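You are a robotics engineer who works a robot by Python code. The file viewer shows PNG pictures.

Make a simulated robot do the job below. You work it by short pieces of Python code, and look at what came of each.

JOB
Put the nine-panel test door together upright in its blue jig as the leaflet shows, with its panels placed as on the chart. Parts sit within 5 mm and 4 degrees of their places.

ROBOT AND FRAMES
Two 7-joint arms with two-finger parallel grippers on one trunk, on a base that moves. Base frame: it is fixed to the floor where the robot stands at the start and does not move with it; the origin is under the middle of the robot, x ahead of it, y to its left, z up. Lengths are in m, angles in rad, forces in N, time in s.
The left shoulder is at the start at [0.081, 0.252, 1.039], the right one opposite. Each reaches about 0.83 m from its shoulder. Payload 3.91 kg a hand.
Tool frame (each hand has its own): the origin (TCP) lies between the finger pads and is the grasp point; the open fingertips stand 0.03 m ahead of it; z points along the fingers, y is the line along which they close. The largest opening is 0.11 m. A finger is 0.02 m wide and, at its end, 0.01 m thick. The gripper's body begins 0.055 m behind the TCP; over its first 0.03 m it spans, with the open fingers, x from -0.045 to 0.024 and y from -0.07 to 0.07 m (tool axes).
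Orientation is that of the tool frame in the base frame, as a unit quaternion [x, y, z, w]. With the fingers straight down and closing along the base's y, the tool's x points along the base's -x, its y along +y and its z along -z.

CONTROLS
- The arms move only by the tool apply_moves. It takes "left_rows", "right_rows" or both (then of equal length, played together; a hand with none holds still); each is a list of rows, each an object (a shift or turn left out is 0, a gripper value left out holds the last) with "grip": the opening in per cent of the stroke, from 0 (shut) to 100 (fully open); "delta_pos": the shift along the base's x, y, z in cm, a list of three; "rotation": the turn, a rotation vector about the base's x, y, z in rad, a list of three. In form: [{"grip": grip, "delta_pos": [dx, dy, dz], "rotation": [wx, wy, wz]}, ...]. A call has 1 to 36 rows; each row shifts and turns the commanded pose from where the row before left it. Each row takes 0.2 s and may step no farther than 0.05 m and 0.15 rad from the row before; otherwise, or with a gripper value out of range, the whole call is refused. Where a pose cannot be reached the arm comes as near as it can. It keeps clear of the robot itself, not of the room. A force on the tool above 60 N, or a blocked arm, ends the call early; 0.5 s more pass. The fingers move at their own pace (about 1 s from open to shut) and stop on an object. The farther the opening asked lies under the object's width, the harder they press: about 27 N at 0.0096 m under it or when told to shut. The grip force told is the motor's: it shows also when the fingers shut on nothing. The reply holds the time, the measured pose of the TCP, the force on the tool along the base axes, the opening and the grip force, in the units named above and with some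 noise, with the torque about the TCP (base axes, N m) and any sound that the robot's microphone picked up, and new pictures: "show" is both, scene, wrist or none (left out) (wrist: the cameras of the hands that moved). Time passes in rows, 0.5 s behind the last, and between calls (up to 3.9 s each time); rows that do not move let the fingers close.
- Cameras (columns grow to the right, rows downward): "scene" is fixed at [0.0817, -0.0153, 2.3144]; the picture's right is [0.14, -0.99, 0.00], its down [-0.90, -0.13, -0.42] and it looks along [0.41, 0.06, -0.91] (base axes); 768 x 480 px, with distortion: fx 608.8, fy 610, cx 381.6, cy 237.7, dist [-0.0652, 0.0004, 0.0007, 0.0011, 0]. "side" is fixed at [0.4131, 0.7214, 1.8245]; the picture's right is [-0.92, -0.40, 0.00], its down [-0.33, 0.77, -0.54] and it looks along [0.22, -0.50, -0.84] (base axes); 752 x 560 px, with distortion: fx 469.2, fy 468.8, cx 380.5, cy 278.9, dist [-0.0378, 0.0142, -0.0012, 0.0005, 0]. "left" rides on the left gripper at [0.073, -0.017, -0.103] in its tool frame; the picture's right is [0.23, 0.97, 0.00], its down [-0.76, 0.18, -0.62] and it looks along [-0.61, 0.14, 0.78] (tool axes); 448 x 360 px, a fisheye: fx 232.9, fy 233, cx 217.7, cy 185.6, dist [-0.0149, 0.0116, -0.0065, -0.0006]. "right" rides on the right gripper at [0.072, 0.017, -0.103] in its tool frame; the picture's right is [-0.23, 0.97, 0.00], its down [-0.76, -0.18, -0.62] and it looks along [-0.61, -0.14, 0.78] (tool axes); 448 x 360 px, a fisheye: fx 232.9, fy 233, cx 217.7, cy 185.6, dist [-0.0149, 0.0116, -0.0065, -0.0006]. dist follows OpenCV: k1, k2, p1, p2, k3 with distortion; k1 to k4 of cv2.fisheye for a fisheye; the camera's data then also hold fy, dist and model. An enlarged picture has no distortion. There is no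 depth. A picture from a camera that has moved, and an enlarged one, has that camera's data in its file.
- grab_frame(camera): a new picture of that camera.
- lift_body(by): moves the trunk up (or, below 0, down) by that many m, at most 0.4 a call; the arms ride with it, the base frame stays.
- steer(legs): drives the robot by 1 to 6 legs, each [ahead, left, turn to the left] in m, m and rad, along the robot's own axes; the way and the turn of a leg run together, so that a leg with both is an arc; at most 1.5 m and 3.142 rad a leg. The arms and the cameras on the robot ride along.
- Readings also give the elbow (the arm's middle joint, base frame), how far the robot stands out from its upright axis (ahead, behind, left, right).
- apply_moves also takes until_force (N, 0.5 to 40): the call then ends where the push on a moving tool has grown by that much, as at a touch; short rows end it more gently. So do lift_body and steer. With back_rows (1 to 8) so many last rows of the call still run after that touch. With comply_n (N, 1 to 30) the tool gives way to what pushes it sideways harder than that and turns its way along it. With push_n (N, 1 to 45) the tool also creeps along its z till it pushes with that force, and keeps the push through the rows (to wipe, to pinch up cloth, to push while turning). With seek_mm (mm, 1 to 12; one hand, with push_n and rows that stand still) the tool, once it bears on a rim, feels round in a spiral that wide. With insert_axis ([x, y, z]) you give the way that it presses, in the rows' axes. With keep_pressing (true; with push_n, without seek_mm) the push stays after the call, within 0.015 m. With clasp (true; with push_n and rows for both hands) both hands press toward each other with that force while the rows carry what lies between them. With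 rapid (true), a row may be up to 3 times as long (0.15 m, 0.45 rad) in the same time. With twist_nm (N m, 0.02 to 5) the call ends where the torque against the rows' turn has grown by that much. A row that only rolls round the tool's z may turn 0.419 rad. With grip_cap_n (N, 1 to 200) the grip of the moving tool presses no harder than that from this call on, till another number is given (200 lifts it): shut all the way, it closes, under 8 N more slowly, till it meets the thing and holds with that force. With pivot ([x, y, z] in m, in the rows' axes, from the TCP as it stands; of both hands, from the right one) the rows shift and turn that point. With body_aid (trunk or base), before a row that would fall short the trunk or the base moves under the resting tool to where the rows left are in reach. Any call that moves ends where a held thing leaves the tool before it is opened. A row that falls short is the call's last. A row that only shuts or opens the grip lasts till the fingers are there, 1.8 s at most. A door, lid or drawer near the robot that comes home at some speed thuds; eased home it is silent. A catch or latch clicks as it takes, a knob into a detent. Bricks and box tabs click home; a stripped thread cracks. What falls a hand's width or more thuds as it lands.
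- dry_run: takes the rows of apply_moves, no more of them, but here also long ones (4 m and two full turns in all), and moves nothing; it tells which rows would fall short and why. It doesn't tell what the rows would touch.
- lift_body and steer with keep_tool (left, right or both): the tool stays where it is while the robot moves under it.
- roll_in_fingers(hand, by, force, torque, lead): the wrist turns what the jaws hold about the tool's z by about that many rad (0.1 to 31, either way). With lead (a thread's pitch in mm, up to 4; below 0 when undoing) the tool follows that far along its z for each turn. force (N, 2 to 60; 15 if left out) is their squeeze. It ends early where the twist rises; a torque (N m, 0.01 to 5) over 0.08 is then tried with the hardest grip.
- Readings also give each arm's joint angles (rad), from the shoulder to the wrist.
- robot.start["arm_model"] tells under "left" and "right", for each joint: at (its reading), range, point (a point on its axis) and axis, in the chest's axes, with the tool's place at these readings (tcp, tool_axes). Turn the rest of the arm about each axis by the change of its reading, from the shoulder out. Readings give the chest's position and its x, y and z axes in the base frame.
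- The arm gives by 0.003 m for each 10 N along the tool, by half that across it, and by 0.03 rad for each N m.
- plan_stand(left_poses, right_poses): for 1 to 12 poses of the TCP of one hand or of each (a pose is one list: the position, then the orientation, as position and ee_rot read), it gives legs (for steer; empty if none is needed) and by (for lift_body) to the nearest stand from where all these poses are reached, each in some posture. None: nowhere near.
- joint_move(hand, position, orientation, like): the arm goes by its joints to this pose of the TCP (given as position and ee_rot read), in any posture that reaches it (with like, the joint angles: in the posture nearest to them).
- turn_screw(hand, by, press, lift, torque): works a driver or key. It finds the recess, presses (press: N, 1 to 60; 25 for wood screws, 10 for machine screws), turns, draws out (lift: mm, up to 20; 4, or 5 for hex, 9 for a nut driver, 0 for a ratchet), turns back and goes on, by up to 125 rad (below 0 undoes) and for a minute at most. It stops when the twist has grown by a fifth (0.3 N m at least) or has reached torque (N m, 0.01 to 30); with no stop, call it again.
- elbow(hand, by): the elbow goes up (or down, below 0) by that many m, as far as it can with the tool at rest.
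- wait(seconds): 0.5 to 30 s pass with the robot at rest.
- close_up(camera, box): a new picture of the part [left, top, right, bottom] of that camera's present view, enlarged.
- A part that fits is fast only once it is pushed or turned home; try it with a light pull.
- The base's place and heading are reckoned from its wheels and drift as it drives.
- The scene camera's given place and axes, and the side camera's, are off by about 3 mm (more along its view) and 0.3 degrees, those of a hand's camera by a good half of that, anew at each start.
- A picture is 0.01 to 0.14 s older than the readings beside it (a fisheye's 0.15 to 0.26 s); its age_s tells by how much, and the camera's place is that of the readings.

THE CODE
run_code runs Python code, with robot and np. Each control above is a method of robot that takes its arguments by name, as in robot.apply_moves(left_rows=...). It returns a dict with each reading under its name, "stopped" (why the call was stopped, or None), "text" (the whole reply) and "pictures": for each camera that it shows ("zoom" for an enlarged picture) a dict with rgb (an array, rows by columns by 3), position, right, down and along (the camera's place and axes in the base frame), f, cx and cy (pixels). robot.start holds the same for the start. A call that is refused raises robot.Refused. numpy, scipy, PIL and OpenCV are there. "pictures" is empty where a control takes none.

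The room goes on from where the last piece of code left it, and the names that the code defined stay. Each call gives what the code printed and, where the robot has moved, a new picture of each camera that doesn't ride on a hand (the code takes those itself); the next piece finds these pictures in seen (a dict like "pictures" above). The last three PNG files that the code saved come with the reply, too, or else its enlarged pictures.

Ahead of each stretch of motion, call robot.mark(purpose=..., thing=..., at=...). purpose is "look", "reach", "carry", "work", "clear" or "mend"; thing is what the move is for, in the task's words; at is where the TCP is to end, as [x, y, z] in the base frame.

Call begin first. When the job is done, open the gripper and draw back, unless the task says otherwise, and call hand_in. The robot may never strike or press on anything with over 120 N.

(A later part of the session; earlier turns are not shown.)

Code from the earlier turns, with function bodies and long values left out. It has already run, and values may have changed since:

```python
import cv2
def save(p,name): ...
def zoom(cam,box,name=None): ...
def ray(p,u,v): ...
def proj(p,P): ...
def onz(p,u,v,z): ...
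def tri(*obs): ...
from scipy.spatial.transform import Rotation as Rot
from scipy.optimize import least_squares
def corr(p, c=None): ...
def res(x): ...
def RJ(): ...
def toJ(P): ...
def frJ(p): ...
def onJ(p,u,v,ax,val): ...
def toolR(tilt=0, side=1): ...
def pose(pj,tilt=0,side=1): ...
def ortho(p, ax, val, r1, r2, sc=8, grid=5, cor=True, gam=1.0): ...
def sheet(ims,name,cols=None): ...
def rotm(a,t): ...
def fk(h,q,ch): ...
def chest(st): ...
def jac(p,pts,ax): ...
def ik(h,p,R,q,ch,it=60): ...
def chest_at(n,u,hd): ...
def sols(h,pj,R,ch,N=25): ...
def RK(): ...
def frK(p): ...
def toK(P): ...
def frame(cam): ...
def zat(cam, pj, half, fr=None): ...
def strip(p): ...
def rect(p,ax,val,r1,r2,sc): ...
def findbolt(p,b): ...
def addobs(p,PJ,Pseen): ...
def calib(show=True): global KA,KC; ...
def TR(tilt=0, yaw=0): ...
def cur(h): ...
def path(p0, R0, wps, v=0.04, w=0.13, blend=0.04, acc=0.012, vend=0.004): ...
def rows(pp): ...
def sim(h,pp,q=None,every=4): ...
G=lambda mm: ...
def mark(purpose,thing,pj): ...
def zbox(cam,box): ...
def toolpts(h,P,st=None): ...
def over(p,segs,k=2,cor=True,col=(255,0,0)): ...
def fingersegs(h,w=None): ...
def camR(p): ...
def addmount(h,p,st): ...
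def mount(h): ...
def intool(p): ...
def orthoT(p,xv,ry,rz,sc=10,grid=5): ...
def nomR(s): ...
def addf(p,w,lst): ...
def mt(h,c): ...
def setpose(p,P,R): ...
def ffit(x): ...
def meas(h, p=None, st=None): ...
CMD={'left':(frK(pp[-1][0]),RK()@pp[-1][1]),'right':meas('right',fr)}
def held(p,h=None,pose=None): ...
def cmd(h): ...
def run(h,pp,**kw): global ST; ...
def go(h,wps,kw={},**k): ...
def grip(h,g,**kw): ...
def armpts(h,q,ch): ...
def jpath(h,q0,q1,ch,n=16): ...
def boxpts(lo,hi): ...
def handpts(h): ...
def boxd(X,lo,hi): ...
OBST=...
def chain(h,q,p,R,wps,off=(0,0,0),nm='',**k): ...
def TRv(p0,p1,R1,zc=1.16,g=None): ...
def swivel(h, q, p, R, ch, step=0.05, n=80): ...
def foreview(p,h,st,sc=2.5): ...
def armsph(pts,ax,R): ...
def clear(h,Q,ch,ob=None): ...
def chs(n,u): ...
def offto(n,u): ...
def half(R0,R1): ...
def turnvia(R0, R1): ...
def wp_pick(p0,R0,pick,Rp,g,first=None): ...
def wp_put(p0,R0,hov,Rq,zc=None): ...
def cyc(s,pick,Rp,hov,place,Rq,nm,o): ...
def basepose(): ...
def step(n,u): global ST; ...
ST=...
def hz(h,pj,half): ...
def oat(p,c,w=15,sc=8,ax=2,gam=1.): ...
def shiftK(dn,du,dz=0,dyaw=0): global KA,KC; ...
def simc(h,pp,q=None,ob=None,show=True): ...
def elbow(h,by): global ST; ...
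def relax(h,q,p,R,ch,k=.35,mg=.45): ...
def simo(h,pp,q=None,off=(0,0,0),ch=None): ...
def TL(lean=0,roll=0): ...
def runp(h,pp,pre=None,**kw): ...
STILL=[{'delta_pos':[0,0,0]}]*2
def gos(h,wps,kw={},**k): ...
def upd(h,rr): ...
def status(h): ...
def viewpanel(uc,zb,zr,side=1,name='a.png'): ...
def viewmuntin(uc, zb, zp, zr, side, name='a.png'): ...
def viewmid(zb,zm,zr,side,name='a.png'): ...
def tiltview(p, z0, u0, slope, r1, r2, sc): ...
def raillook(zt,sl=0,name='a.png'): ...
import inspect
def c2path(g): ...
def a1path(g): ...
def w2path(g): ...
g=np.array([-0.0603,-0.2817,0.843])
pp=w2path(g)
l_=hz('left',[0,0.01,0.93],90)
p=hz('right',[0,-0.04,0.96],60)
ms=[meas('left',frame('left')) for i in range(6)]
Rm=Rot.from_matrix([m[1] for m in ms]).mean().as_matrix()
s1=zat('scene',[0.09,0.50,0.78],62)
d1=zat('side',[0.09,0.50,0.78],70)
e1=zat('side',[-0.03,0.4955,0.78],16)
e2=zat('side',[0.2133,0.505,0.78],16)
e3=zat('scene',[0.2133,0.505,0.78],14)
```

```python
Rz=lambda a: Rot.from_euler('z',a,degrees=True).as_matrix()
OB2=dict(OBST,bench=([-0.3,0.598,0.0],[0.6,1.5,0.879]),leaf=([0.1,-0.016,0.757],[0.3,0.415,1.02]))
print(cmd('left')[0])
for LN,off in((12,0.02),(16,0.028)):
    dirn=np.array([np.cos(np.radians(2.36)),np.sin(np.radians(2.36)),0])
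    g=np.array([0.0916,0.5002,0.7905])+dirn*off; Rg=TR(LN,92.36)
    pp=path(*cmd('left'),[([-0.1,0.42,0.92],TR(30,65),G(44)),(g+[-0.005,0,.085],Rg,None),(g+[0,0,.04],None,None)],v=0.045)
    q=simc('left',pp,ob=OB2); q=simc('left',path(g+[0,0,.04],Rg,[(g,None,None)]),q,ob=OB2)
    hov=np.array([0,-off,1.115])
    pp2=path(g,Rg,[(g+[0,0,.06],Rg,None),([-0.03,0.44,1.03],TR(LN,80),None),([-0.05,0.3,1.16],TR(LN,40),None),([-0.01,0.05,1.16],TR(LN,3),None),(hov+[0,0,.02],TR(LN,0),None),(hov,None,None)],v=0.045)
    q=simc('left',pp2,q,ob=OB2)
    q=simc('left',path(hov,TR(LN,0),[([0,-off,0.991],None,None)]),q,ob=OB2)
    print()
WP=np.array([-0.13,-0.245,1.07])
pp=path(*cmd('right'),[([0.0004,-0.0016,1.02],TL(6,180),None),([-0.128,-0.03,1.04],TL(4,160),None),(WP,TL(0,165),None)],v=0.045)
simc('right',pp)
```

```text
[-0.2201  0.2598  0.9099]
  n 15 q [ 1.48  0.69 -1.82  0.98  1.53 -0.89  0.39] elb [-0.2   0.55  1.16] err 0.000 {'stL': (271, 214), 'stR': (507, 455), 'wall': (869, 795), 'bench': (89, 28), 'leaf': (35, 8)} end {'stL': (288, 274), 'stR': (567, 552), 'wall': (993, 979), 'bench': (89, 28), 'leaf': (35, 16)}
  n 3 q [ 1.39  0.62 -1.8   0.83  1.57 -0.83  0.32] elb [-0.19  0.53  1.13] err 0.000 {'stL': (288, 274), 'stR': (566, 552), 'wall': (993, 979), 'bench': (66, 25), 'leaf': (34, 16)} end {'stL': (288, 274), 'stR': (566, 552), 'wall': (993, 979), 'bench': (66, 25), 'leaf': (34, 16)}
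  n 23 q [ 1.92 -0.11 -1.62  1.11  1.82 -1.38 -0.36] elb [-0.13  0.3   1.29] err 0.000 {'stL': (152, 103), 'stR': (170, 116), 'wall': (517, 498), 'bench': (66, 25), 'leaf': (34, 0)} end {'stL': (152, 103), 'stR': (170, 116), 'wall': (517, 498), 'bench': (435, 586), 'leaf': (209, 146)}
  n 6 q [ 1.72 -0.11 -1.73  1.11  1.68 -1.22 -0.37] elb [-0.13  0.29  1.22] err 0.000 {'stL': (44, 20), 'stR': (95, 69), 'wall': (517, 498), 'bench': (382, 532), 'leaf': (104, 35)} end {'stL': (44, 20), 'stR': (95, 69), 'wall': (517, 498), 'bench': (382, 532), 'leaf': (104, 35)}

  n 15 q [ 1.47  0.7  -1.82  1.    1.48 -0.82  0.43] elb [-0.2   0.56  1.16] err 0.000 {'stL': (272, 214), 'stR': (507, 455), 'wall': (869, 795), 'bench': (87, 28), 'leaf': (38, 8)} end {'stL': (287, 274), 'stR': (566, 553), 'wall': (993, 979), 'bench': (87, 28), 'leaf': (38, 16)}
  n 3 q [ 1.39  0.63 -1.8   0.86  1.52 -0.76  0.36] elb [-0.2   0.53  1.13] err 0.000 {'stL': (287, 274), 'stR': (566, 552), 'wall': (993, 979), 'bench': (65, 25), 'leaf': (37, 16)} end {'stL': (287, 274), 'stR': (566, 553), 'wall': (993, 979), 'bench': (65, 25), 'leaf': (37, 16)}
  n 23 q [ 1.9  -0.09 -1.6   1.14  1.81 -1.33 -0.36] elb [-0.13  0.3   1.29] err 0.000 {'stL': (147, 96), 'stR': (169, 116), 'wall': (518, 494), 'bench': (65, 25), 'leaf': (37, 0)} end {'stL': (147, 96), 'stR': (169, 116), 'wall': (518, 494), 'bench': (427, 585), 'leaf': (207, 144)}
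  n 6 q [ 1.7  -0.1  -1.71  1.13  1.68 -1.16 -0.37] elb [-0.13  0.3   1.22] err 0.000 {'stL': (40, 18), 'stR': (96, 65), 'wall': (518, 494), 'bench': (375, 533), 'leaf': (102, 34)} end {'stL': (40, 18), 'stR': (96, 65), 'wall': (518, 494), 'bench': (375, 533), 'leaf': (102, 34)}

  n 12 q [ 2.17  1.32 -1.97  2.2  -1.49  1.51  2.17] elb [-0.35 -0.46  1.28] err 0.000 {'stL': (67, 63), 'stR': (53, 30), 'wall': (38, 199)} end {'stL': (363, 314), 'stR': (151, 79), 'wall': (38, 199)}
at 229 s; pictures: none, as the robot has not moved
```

```python
def run2(rl,rr,**kw):
    global ST
    n=max(len(rl),len(rr)); Z0={'delta_pos':[0,0,0]}
    rl=rl+[Z0]*(n-len(rl)); rr=rr+[Z0]*(n-len(rr))
    ST=robot.apply_moves(left_rows=rl,right_rows=rr,**kw)
    upd('left',rl); status('left'); upd('right',rr); status('right'); return ST
LN=12; off=0.02
g=np.array([0.0916,0.5002,0.7905])+dirn*off; Rg=TR(LN,92.36)
ppl=path(*cmd('left'),[([-0.12,0.44,0.92],TR(30,65),G(44)),(g+[-0.005,0,.075],Rg,None),(g+[0,0,.042],None,None)],v=0.045)
simc('left',ppl,ob=OB2)
ppr=path(*cmd('right'),[([0.0004,-0.0016,1.022],TL(6,180),None),([-0.128,-0.03,1.04],TL(4,160),None),(WP,TL(0,165),None)],v=0.045,blend=0.035)
print([ (p[0]*1000).round(0) for p in ppr[:6]])
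mark('reach','upper middle rail',g)
run2([{'delta_pos':[0,0,0]}]+rows(ppl)+STILL[:1],[{'grip':G(32)}]+rows(ppr))
p=hz('left',[0.11,0.501,0.7835],80); pf=hz('left',[0.2133,0.505,0.7835],30)
sheet([ortho(p,2,783.5,(475,527),(50,170),6),oat(pf,[0.2133,0.505,0.7835],22,10),frame('left')['rgb'],frame('right')['rgb']],'a.png')
s0=zat('scene',[0,-.135,1.0835],14); s1=zat('scene',[0,.135,1.0835],14); d0=zat('side',[0,-.135,1.0835],14); d1=zat('side',[0,.135,1.0835],16); r0=hz('right',[0,-.135,1.0835],35)
sheet([ortho(s1,2,1083.5,(110,165),(-16,16),10),ortho(s0,2,1083.5,(-165,-110),(-16,16),10),ortho(d1,2,1083.5,(110,165),(-16,16),10),ortho(d0,2,1083.5,(-165,-110),(-16,16),10),r0['rgb'],ortho(r0,2,1083.5,(-165,-110),(-16,16),10)],'b.png',2)
```

```text
n 15 q [ 1.47  0.7  -1.8   0.98  1.52 -0.9   0.39] elb [-0.2   0.55  1.16] err 0.000 {'stL': (279, 216), 'stR': (507, 455), 'wall': (869, 795), 'bench': (90, 28), 'leaf': (35, 7)} end {'stL': (288, 274), 'stR': (567, 552), 'wall': (993, 979), 'bench': (90, 28), 'leaf': (35, 16)}
[array([  0.,  -2., 964.]), array([  0.,  -2., 976.]), array([  -1.,   -2., 1004.]), array([ -28.,   -8., 1026.]), array([ -70.,  -17., 1032.]), array([-110.,  -28., 1038.])]
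    meas-cmd mm [ 2.3 -2.1 -0.4] mrad [ 0.4 -2.1 -1.2] cmd [111.6 501.  832.5] 
left t 232.7 F [-0.   0.3  1. ] mean None T [-0.01  0.    0.02] w 0.0443 0.0 q [1.454, 0.693, -1.761, 0.977, 1.496, -0.918, 0.393] elb [-0.201  0.552  1.154]
    meas-cmd mm [1.1 2.3 0.4] mrad [-4.2  4.3  3.4] cmd [-130. -245. 1070.] 
right t 232.7 F [-1.1  0.4 -0.2] mean None T [-0.02  0.02 -0.02] w 0.032 0.1 q [2.108, 1.316, -1.894, 2.199, -1.496, 1.532, 2.173] elb [-0.348 -0.459  1.268]
at 233 s; pictures: scene, side, a.png, b.png
```

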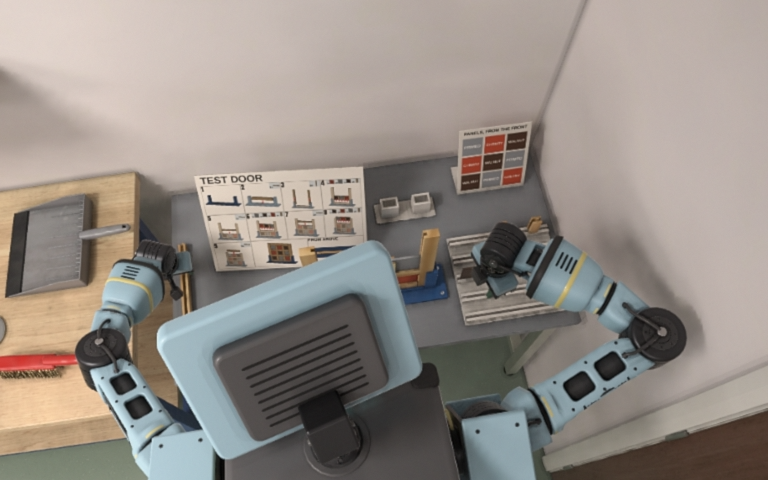

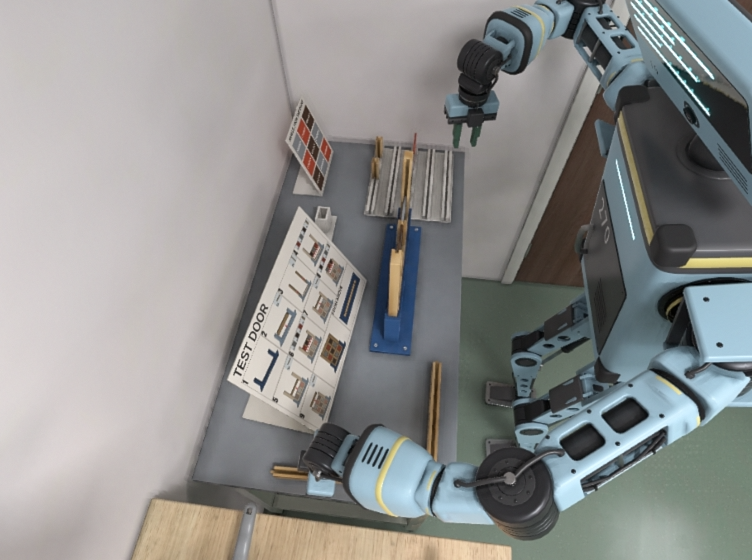

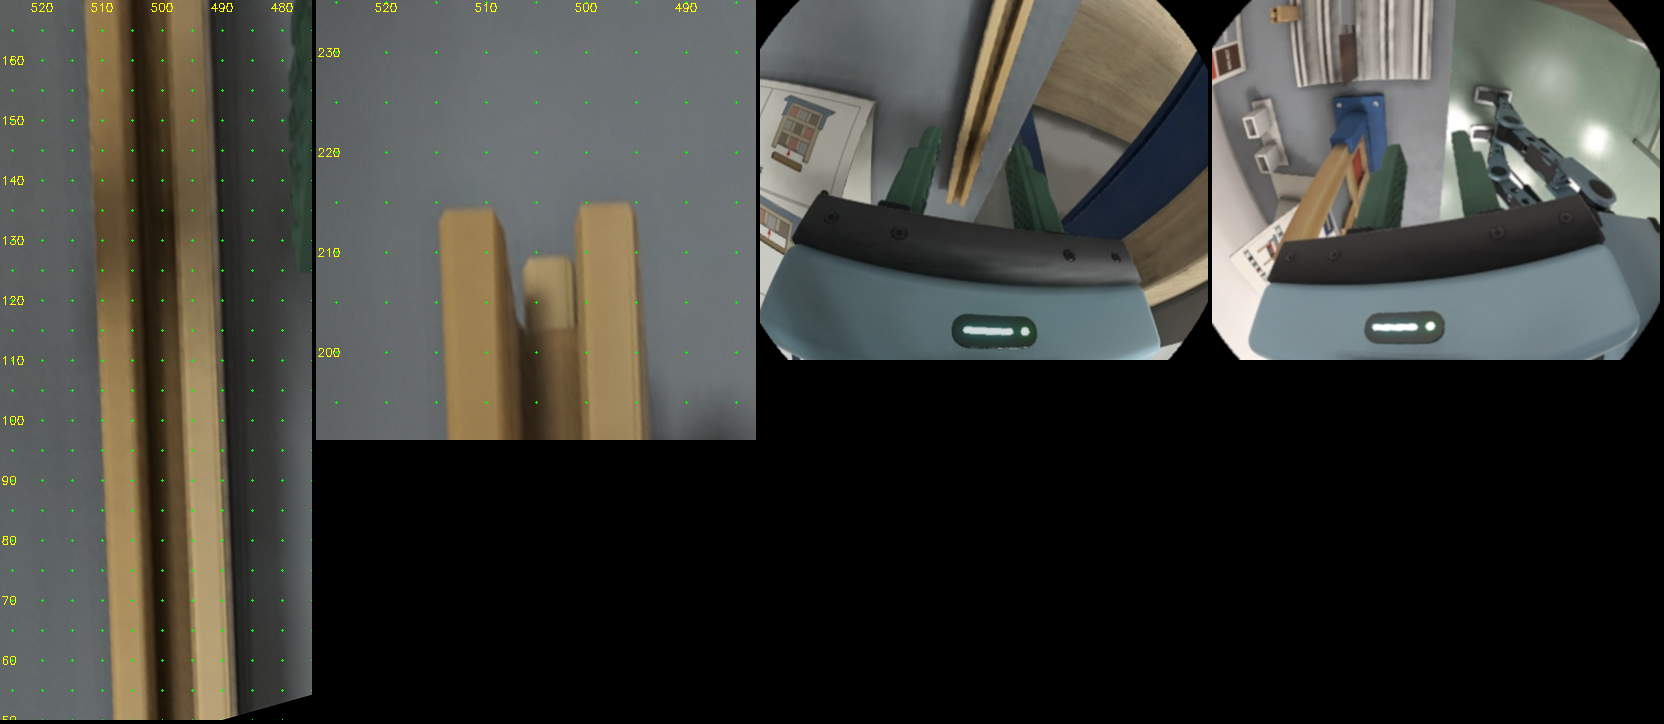

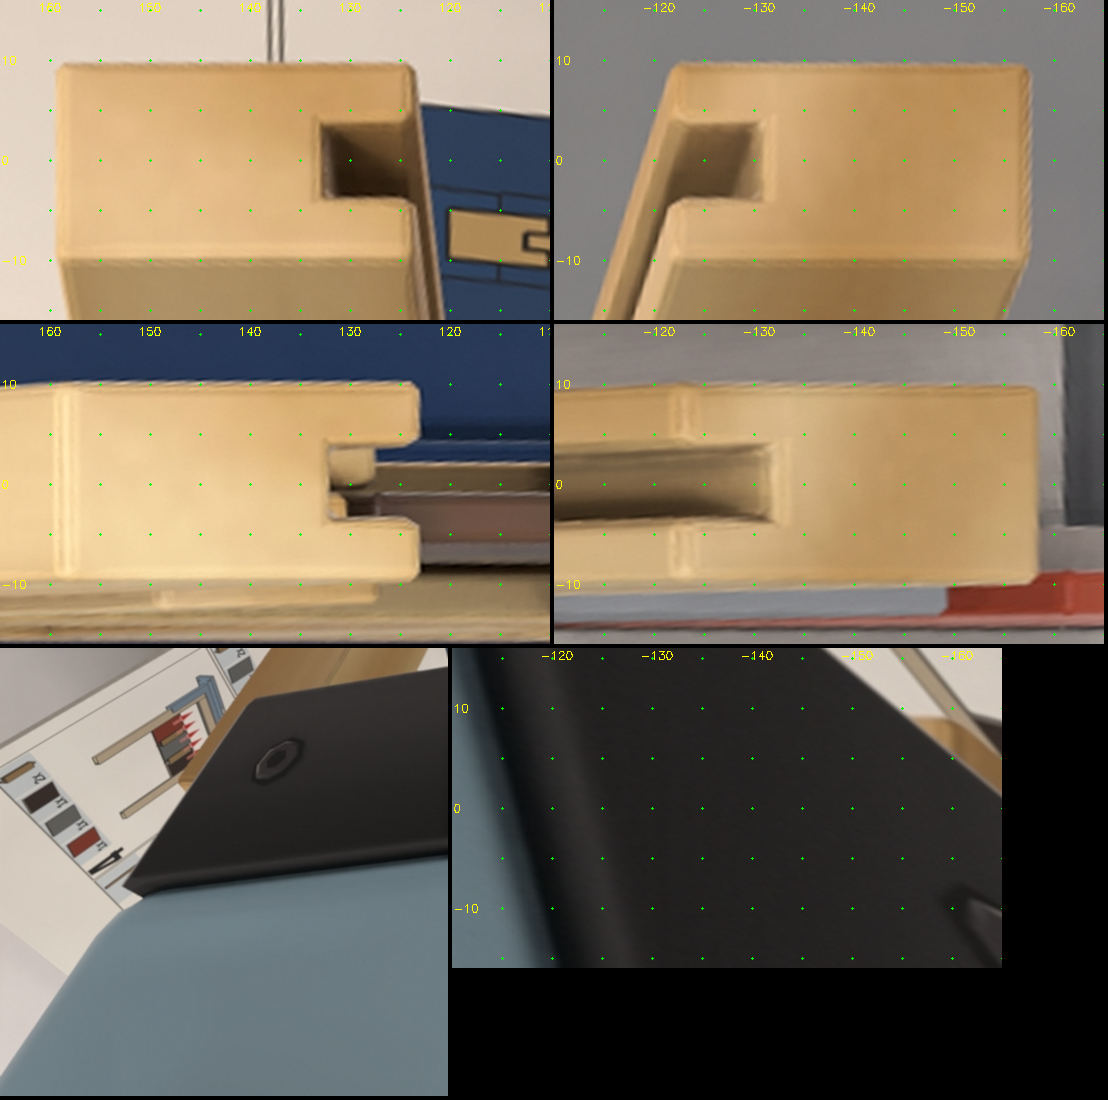

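```python
g=np.array([0.1116,0.5005,0.7905])
go('left',[(g,None,None)],v=0.022)
grip('left',0)
print(ST['left_gripper_width'])
p=hz('left',[0.11,0.501,0.7835],100)
sheet([ortho(p,2,783.5,(475,527),(50,225),5),p['rgb']],'a.png')
# rail box in the tool frame
cR=np.array([0.0927,0.4998,0.7705]); Ar=Rz(2.36)
RB=(boxpts([-.130,-.01,-.013],[.130,.01,.013])@Ar.T+cR-g)@Rg
LEAF={'lf%d'%i:([0.08+0.035*i,-0.03,0.757],[0.35,0.44,0.757+0.055*(i+1)]) for i in range(5)}
def heldclear(pp,B,ob):
    X=np.vstack([p+B@R.T for p,R,_ in pp]); return {k:int(boxd(X,*v).min()*1000) for k,v in ob.items()}
RH=Rot.from_euler('x',-2,degrees=True).as_matrix()@TR(LN,0)
hov=np.array([0,-0.0189+0.0008,1.1265])
pp2=path(g,Rg,[(g+[0,0,.06],Rg,None),([-0.02,0.45,1.0],TR(LN,84),None),([-0.05,0.31,1.15],TR(LN,45),None),([-0.01,0.06,1.16],TR(LN,4),None),(hov+[0,0,.02],RH,None),(hov,None,None)],v=0.045)
q=simc('left',pp2,ob=dict(OBST,**LEAF)); print(heldclear(pp2,RB,dict(OBST,**LEAF))); print(heldclear(pp2[:-4],RB,OBST))
X=hov+RB@RH.T; print(X[np.argmax(X[:,1]-X[:,2])],X[np.argmax(-X[:,1]-X[:,2])])
```

```text
meas-cmd mm [ 1.9 -0.9 -0.5] mrad [ 0.4 -2.1 -1.2] cmd [111.6 500.5 790.5] 
left t 233.7 F [ 0.1 -1.1 -0.2] mean None T [ 0.01  0.02 -0.01] w 0.0443 0.0 q [1.363, 0.614, -1.73, 0.82, 1.517, -0.86, 0.309] elb [-0.193  0.527  1.125]
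    meas-cmd mm [ 1.8 -1.  -0.6] mrad [ 0.4 -2.1 -1.2] cmd [111.6 500.5 790.5] 
left t 234.5 F [-0.3  0.4  0.3] mean [0.18, -0.04, 0.27] T [ 0.07  0.04 -0.03] w 0.0195 27.5 q [1.363, 0.614, -1.73, 0.82, 1.517, -0.86, 0.311] elb [-0.193  0.527  1.125]
0.0195
  n 22 q [ 1.92 -0.08 -1.57  1.14  1.8  -1.39 -0.35] elb [-0.13  0.31  1.29] err 0.000 {'stL': (158, 109), 'stR': (182, 129), 'wall': (523, 502), 'lf0': (86, 27), 'lf1': (47, 0), 'lf2': (47, 2), 'lf3': (75, 37), 'lf4': (106, 72)} end {'stL': (158, 109), 'stR': (182, 129), 'wall': (523, 502), 'lf0': (414, 362), 'lf1': (368, 310), 'lf2': (328, 264), 'lf3': (297, 228), 'lf4': (275, 206)}
{'stL': 4, 'stR': 13, 'wall': 420, 'lf0': 52, 'lf1': 32, 'lf2': 17, 'lf3': 33, 'lf4': 48}
{'stL': 36, 'stR': 89, 'wall': 507}
[-0.0099  0.1296  1.0883] [-0.0099 -0.1303  1.0974]
at 235 s; pictures: scene, side, a.png
```

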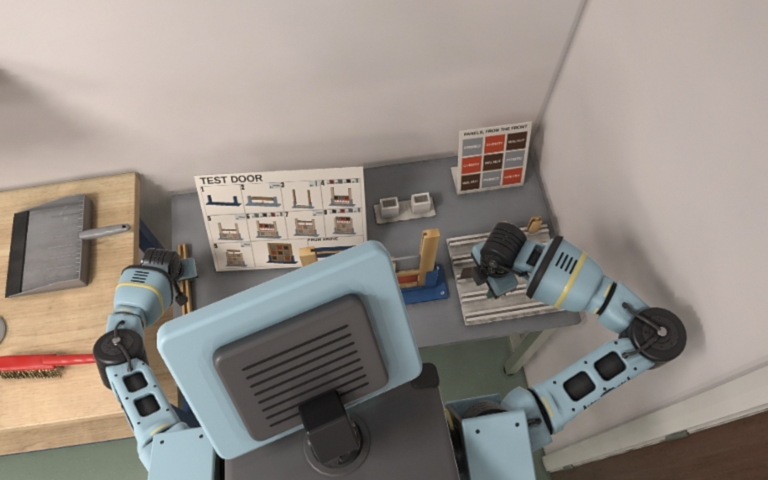

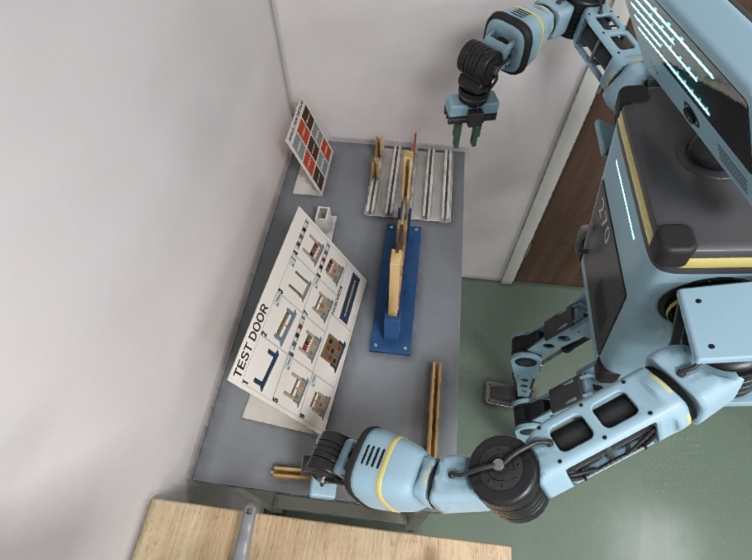

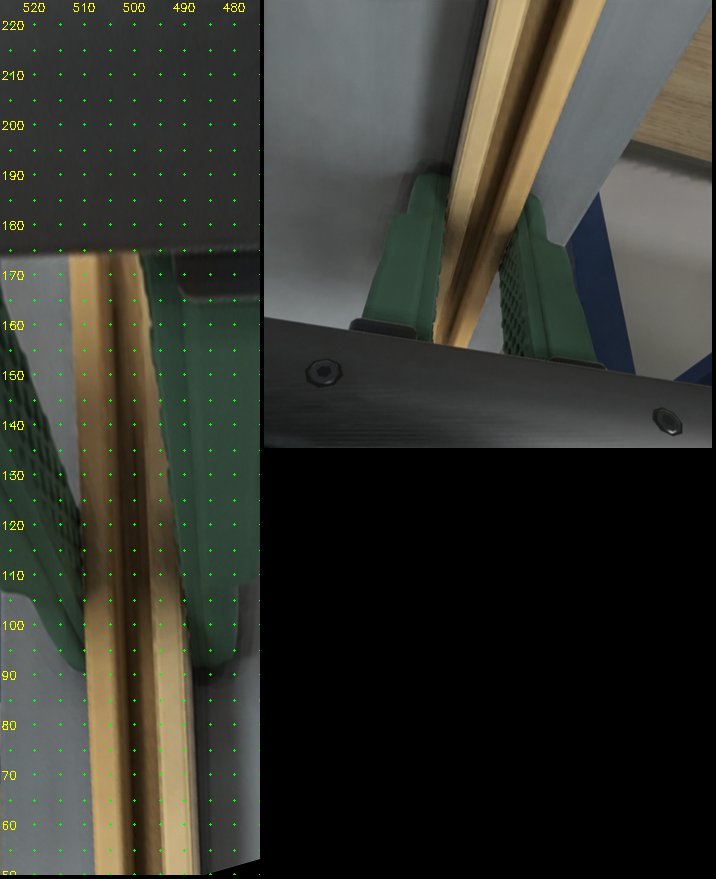

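```python
hov=np.array([0,-0.0189+0.0008,1.1275])
pp2=path(g,Rg,[(g+[0,0,.06],Rg,None),([-0.01,0.48,0.99],TR(LN,84),None),([-0.05,0.31,1.15],TR(LN,45),None),([-0.01,0.06,1.16],TR(LN,4),None),(hov+[0,0,.02],RH,None),(hov,None,None)],v=0.045)
q=simc('left',pp2,ob=dict(OBST,bench=OB2['bench'])); print(heldclear(pp2,RB,dict(OBST,**LEAF)))
mark('carry','upper middle rail',[0,-0.018,0.991])
run('left',rows(pp2)+STILL)
zt=1119.8
d0=zat('side',[0,.125,1.11],18); s0=zat('scene',[0,-.125,1.105],16); s1=zat('scene',[0,.125,1.10],16)
sheet([d0['rgb'],s0['rgb'],s1['rgb'],frame('left')['rgb']],'a.png',2)
```

```text
n 21 q [ 1.92 -0.08 -1.57  1.14  1.8  -1.39 -0.35] elb [-0.13  0.31  1.29] err 0.000 {'stL': (159, 110), 'stR': (183, 130), 'wall': (523, 502), 'bench': (66, 26)} end {'stL': (159, 110), 'stR': (183, 130), 'wall': (523, 502), 'bench': (429, 587)}
{'stL': 5, 'stR': 14, 'wall': 420, 'lf0': 54, 'lf1': 40, 'lf2': 32, 'lf3': 41, 'lf4': 52}
    meas-cmd mm [ 1.  -0.9 -1.6] mrad [ 0.4 -0.2  2.4] cmd [  -0.   -18.1 1127.5] 
left t 239.2 F [ 0.2  0.2 -0.6] mean [-0.1, -0.28, -0.75] T [0.02 0.04 0.01] w 0.0195 27.0 q [1.89, -0.087, -1.538, 1.124, 1.758, -1.417, -0.354] elb [-0.133  0.301  1.283]
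at 239 s; pictures: scene, side, a.png
```

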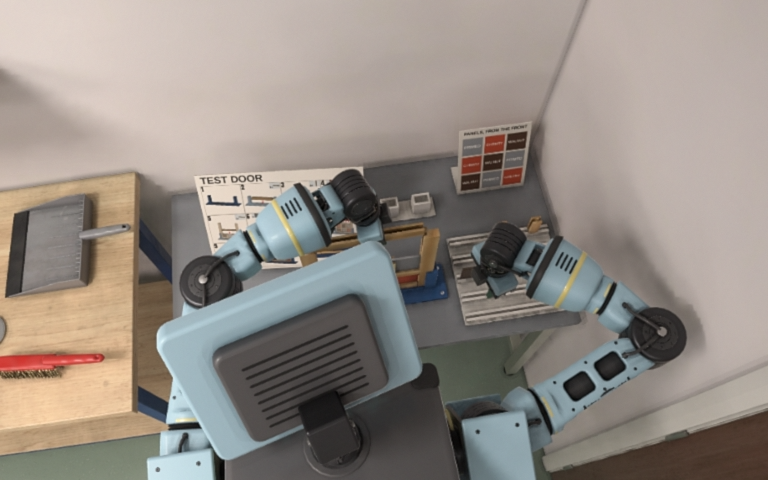

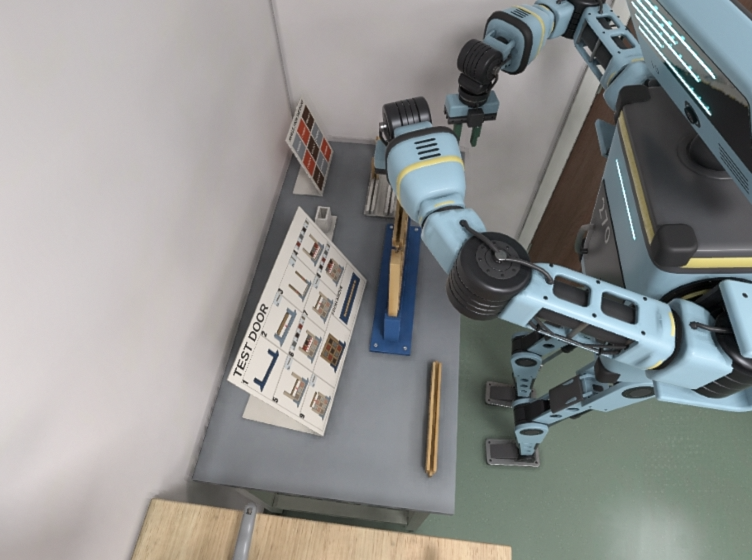

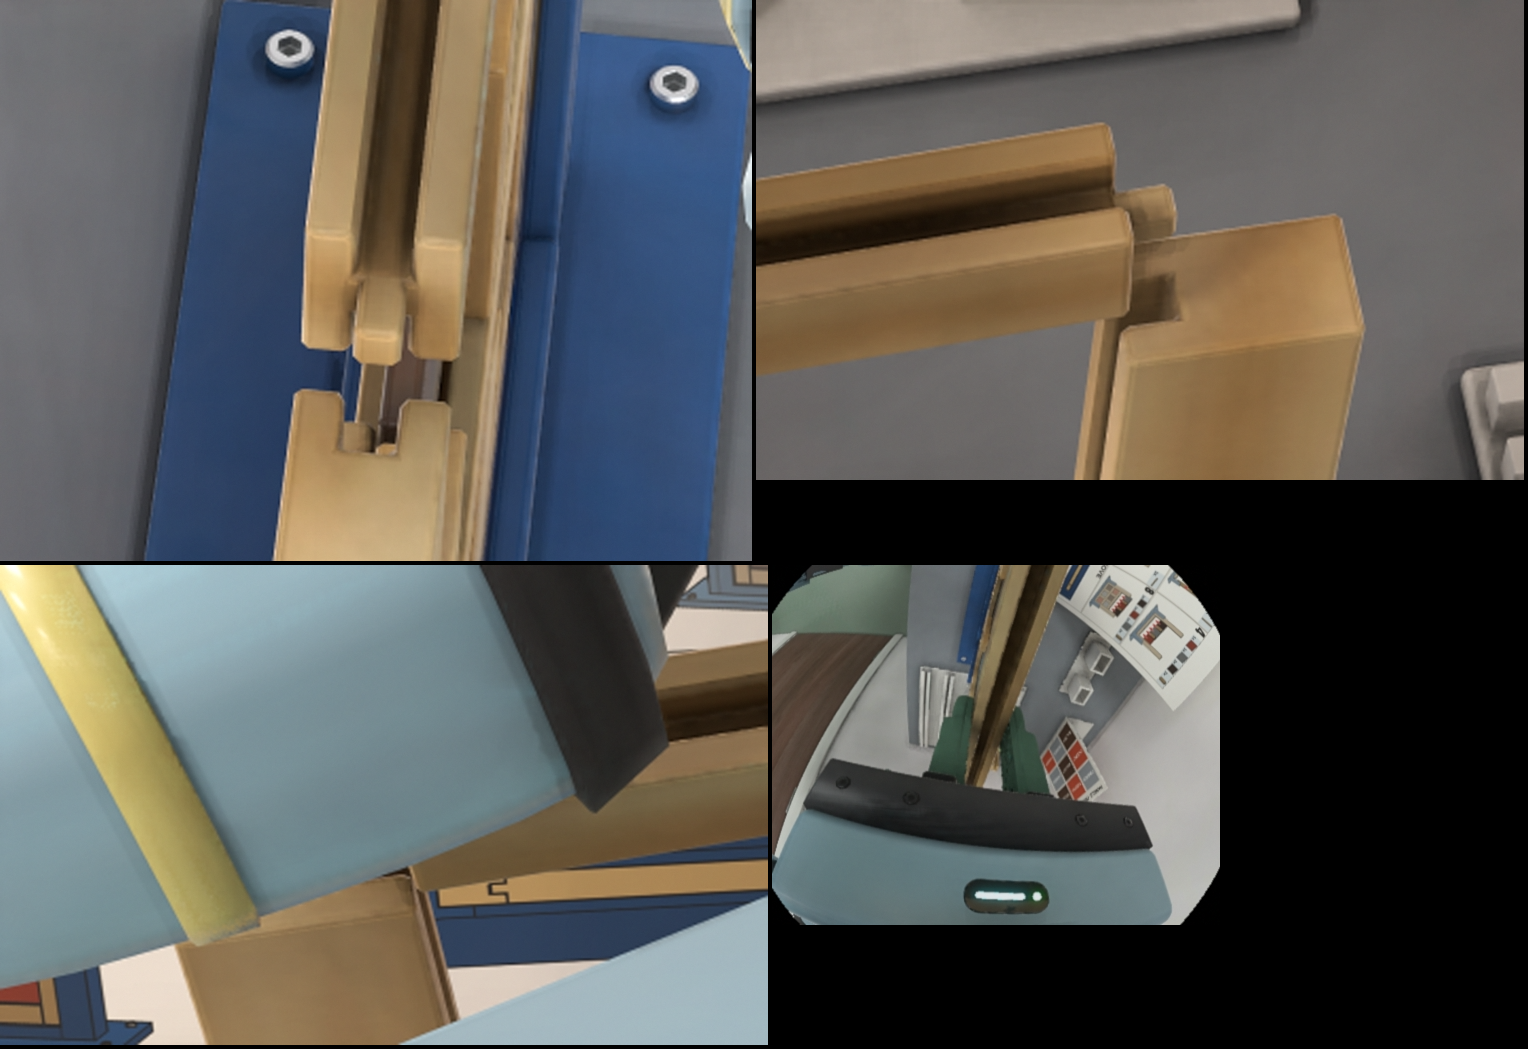

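```python
def railpts(x,loc):
    # x: n,u,z (mm; middle of the rail's bottom), yaw, slope (left end lower), roll (mrad)
    R=Rot.from_rotvec([-x[4]/1000,x[5]/1000,x[3]/1000]).as_matrix(); return (np.array(loc,float)@R.T+x[:3])/1000
def wire(p,x,L=121.8,H=26,t0=9,t1=17,extra=True):
    im=np.ascontiguousarray(np.asarray(p['rgb']).astype(np.uint8)).copy(); F=frJ if p['cam'] in('scene','side') else frK
    def seg(A,B,c):
        uv=proj(corr(p),F(np.linspace(A,B,12))); 
        if np.abs(uv).max()<2e4: cv2.polylines(im,[np.round(uv*16).astype(np.int32)],False,c,1,cv2.LINE_AA,4)
    def box(lo,hi,T,c):
        C=np.array([[a,b,d] for a in(lo[0],hi[0]) for b in(lo[1],hi[1]) for d in(lo[2],hi[2])]); C=T(C)
        for i in range(8):
            for k in(1,2,4):
                if not i&k: seg(C[i],C[i|k],c)
    T=lambda C: railpts(x,C)
    box([-10,-L,0],[10,L,H],T,(0,255,255))
    for s in(1,-1): box([-3,s*L,t0],[3,s*(L+8),t1],T,(255,0,255))
    if extra:
        I=lambda C:C/1000
        box([-10,123.2,1083.5],[10,159.2,1083.5],I,(0,255,0)); box([-10,-121.5,1083.5],[10,-157.5,1083.5],I,(0,255,0))
    return im
obs=[(d0,[10,121.8,26],(305,231)),(d0,[-10,121.8,26],(463,240)),(d0,[10,121.8,0],(301,349)),(d0,[-10,121.8,0],(460,361)),
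     (s0,[10,-121.8,26],(356,122)),(s0,[-10,-121.8,26],(374,209)),(s0,[-10,-121.8,0],(374,310)),(s1,[-10,121.8,0],(417,328))]
def resf(x): return np.concatenate([proj(corr(p),frJ(railpts(x,[l])))[0]-uv for p,l,uv in obs]+[[x[5]*.1]])
X=least_squares(resf,[0,0,1094,0,35,0]); print(X.x.round(1),X.fun.round(1))
print(railpts(X.x,[[0,121.8,0],[0,-121.8,0],[0,126,9],[0,-126,9]])*1000)
sheet([wire(d0,X.x),wire(s0,X.x),wire(s1,X.x)],'a.png',2)
d2=zat('side',[0,.06,1.118],22); s2=zat('scene',[0,-.08,1.12],25)
sheet([tiltview(d2,1116,122,-.035,(20,135),(-15,15),10),tiltview(s2,1116,122,-.035,(-135,-20),(-15,15),10),tiltview(hz('left',[0,0.02,1.12],110),1116,122,-.035,(-60,55),(-15,15),10)],'b.png',1)
```

```text
[   0.2    0.7 1095.8    6.7   37.8   36.1] [ -4.2  -1.6  -0.4   0.3   3.1   1.2   1.8  -0.   -5.6 -15.3   3.1  17.6  -0.2  -1.7   2.4  -0.8   3.6]
[[  -0.7018  122.4155 1091.1732]
 [   1.0987 -121.0053 1100.3384]
 [  -0.4096  126.9532 1100.0029]
 [   1.453  -124.8615 1109.4841]]
at 239 s; pictures: a.png, b.png
```

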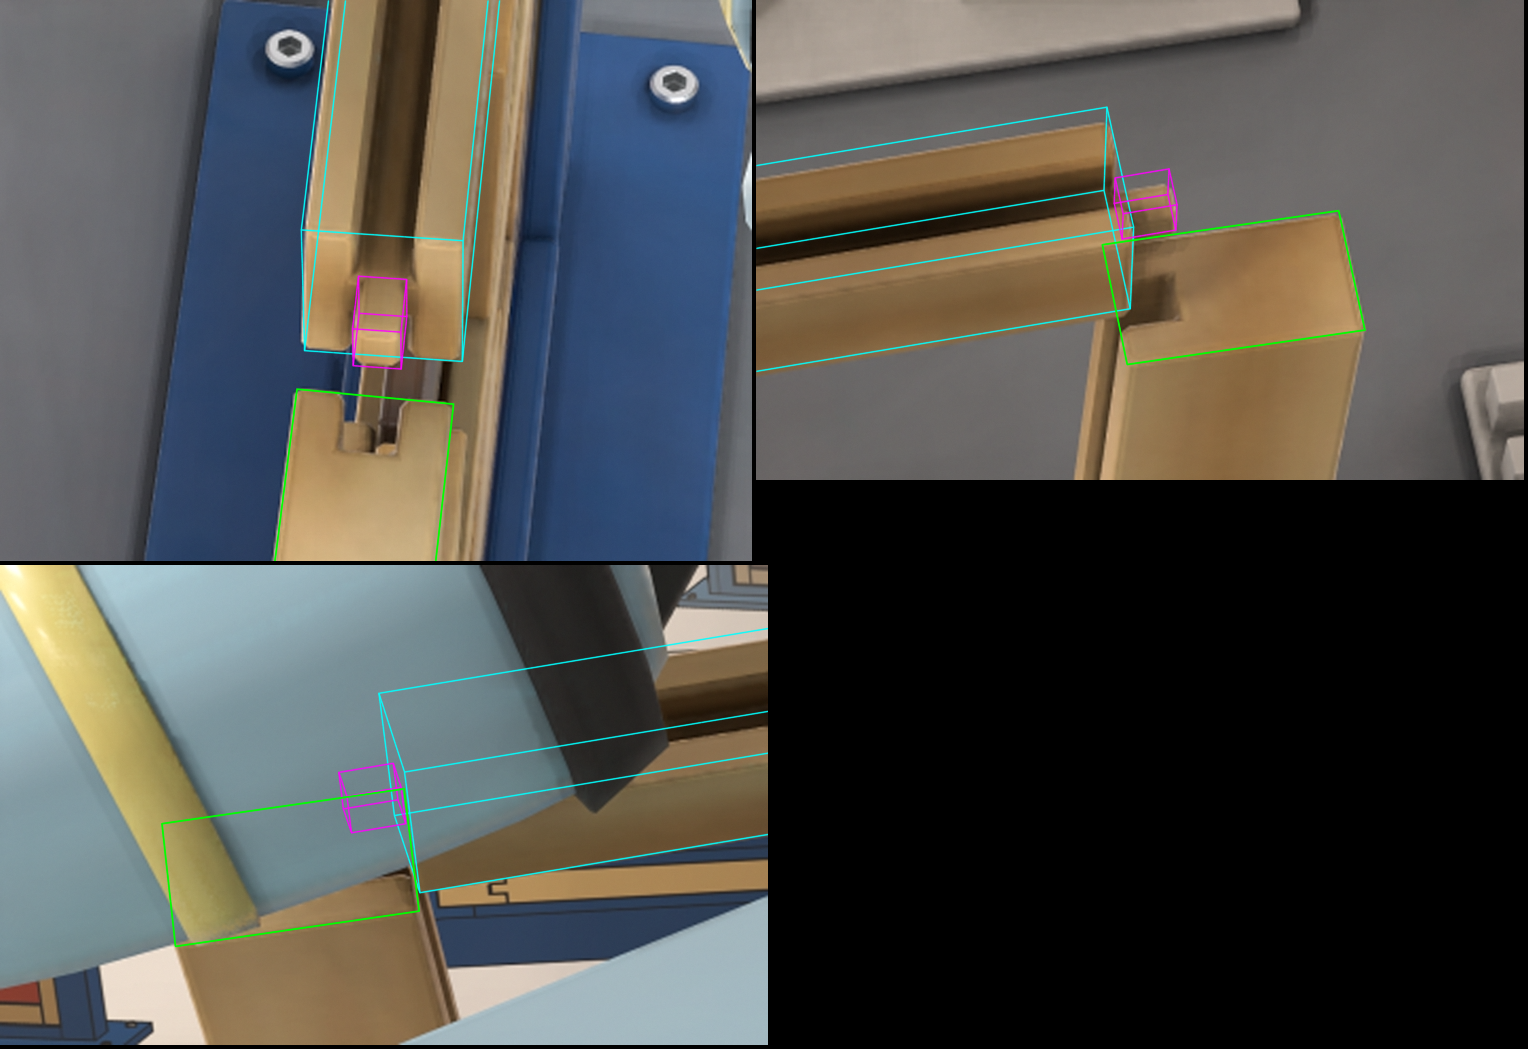

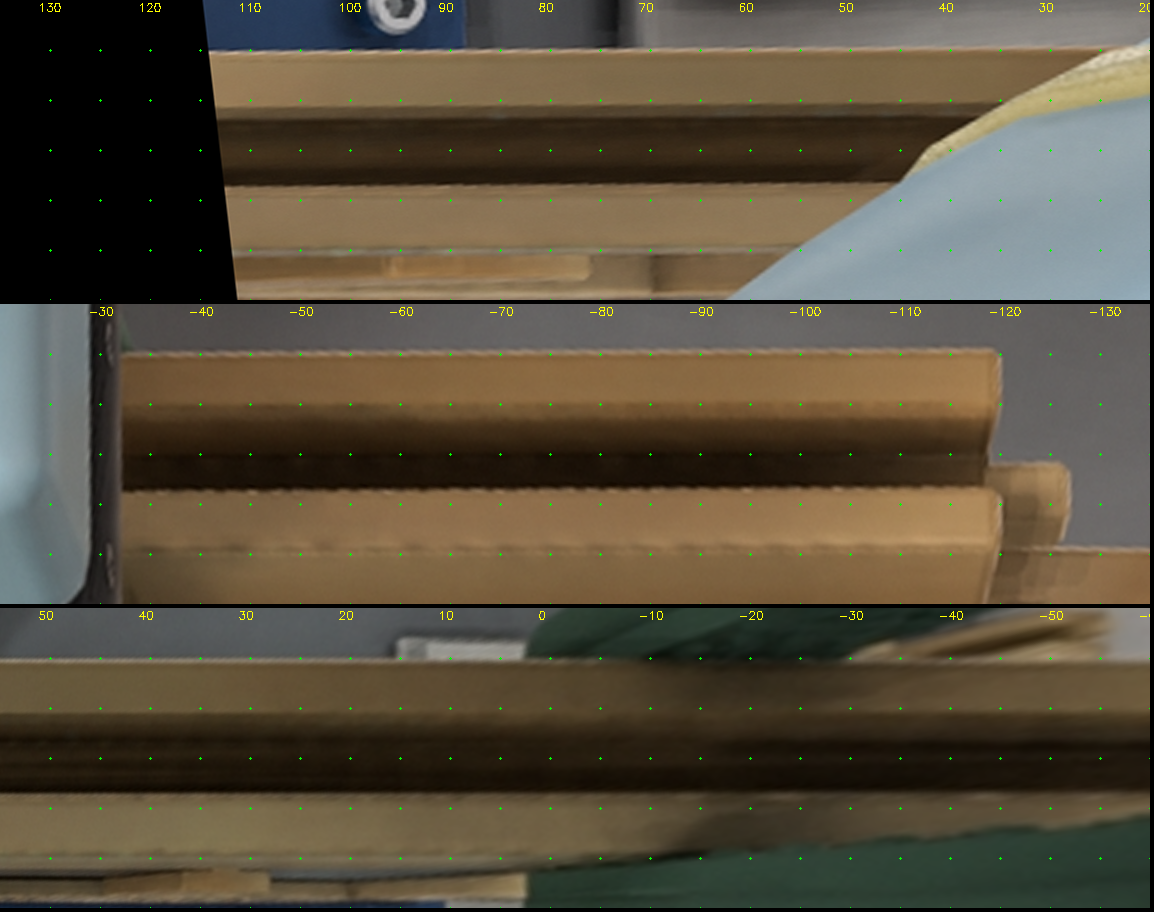

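```python
obs[5]=(s0,[-10,-121.8,26],(378,242))
X=least_squares(resf,[0,0,1094,0,35,0]); print(X.x.round(1),X.fun.round(1))
print(railpts(X.x,[[0,121.8,0],[0,-121.8,0],[0,126,9],[0,-126,9]])*1000)
print(proj(corr(s0),frJ([[-.01,-.1215,1.0835],[-.01,-.1575,1.0835],[.01,-.1575,1.0835]])),proj(corr(d0),frJ([[-.01,.1232,1.0835],[.01,.1232,1.0835]])))
a=wire(d0,X.x)[200:480,250:520]; b=wire(s0,X.x)[100:400,280:630]; c=wire(s1,X.x)[260:400,330:520]
sheet([cv2.resize(m,None,fx=2,fy=2,interpolation=cv2.INTER_CUBIC) for m in (a,b,c)],'a.png')
```

```text
[  -0.1    0.7 1095.5    1.9   35.9    4.3] [-0.5 -3.1  3.   2.5  0.1 -0.4 -1.3  1.9 -2.8 -4.2  1.1 -2.1  0.3  6.5  1.9 -2.   0.4]
[[  -0.3218  122.445  1091.1129]
 [   0.1492 -120.9978 1099.8515]
 [  -0.2913  126.9652 1099.9563]
 [   0.1961 -124.8722 1108.9963]]
[[370.7352 363.9851]
 [608.4258 329.5635]
 [582.162  210.2435]] [[453.0923 403.6326]
 [296.566  388.6586]]
at 239 s; pictures: a.png
```

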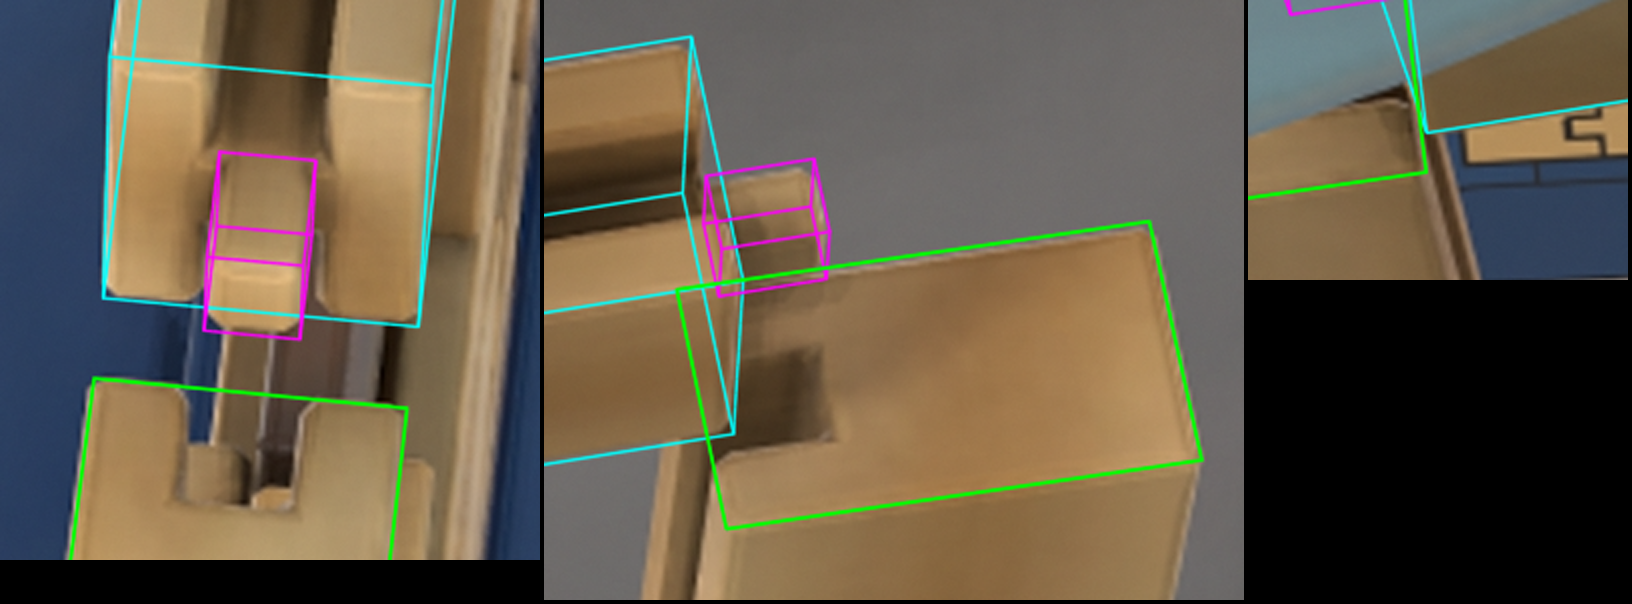

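```python
def railT(x): return np.array(x[:3])/1000,Rot.from_rotvec([-x[4]/1000,x[5]/1000,x[3]/1000]).as_matrix()
def tcpfor(h,x0,x,base=None):
    P0,R0_=base or cmd(h); a,A=railT(x0); b,B=railT(x); D=B@A.T
    return b+D@(P0-a),D@R0_
x0=X.x.copy(); B0=cmd('left')
seq=[[0.1,-0.1,1091.0,0,35.9,4.3],[0.1,-0.2,1083.9,0,35.9,4.3],[0.1,1.8,1083.6,0,35.9,4.3],[0.1,1.8,1078.8,0,1,4.3],[0.1,0.9,1076.5,0,0,4.3],[0.1,0.8,1070,0,0,4.3]]
pp=[(B0[0],B0[1],None)]
prev=x0
for x,k in zip(seq,(2,2,2,3,1,2)):
    for t in np.arange(1,k+1)/k: pp.append((*tcpfor('left',x0,prev+(np.array(x)-prev)*t,B0),None))
    prev=np.array(x)
    print((railpts(prev,[[0,121.8,0],[0,-121.8,0]])*1000).round(1).tolist())
n1=len(pp)
pp+=path(pp[-1][0],pp[-1][1],[(pp[-1][0]-[0,0,(1070-955.5)/1000],None,None)],v=0.012,acc=0.003,vend=0.002)[1:]
print(n1,len(pp),[round(p[0][2]*1000,1) for p in pp[n1:]])
simc('left',pp)
run('left',pp,until_force=6)
d0=zat('side',[0,.125,1.0],25); s0=zat('scene',[0,-.125,1.0],25); r0=hz('right',[0,-.08,0.97],40)
sheet([d0['rgb'],s0['rgb'],r0['rgb'],frame('left')['rgb']],'a.png',2)
```

```text
[[0.1, 121.6, 1086.6], [0.1, -121.8, 1095.4]]
[[0.1, 121.5, 1079.5], [0.1, -121.9, 1088.3]]
[[0.1, 123.5, 1079.2], [0.1, -119.9, 1088.0]]
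[[0.1, 123.6, 1078.7], [0.1, -120.0, 1078.9]]
[[0.1, 122.7, 1076.5], [0.1, -120.9, 1076.5]]
[[0.1, 122.6, 1070.0], [0.1, -121.0, 1070.0]]
13 25 [np.float64(1097.1), np.float64(1088.6), np.float64(1076.9), np.float64(1065.0), np.float64(1053.1), np.float64(1041.3), np.float64(1029.4), np.float64(1017.6), np.float64(1005.9), np.float64(996.6), np.float64(990.3), np.float64(986.8)]
  n 24 q [ 1.68 -0.11 -1.68  1.11  1.62 -1.25 -0.37] elb [-0.13  0.3   1.21] err 0.000 {'stL': (38, 19), 'stR': (94, 70), 'wall': (517, 499)} end {'stL': (38, 19), 'stR': (94, 70), 'wall': (517, 499)}
!! stopped: stopped in row 24 (left hand): the force on the tool changed by as much as was asked; the commanded pose now l of 24
   row fraction 0.12 row mm [ 0.   0.  -3.4]
    meas-cmd mm [ 1.5 -1.9  0.1] mrad [-2.8 -4.6 -4.5] cmd [  0.1 -19.2 989.8] 
left t 247.2 F [-0.2  0.6  0.1] mean None T [0.06 0.01 0.01] w 0.0195 26.9 q [1.695, -0.115, -1.695, 1.1, 1.635, -1.237, -0.375] elb [-0.131  0.298  1.215]
at 247 s; pictures: scene, side, a.png
```

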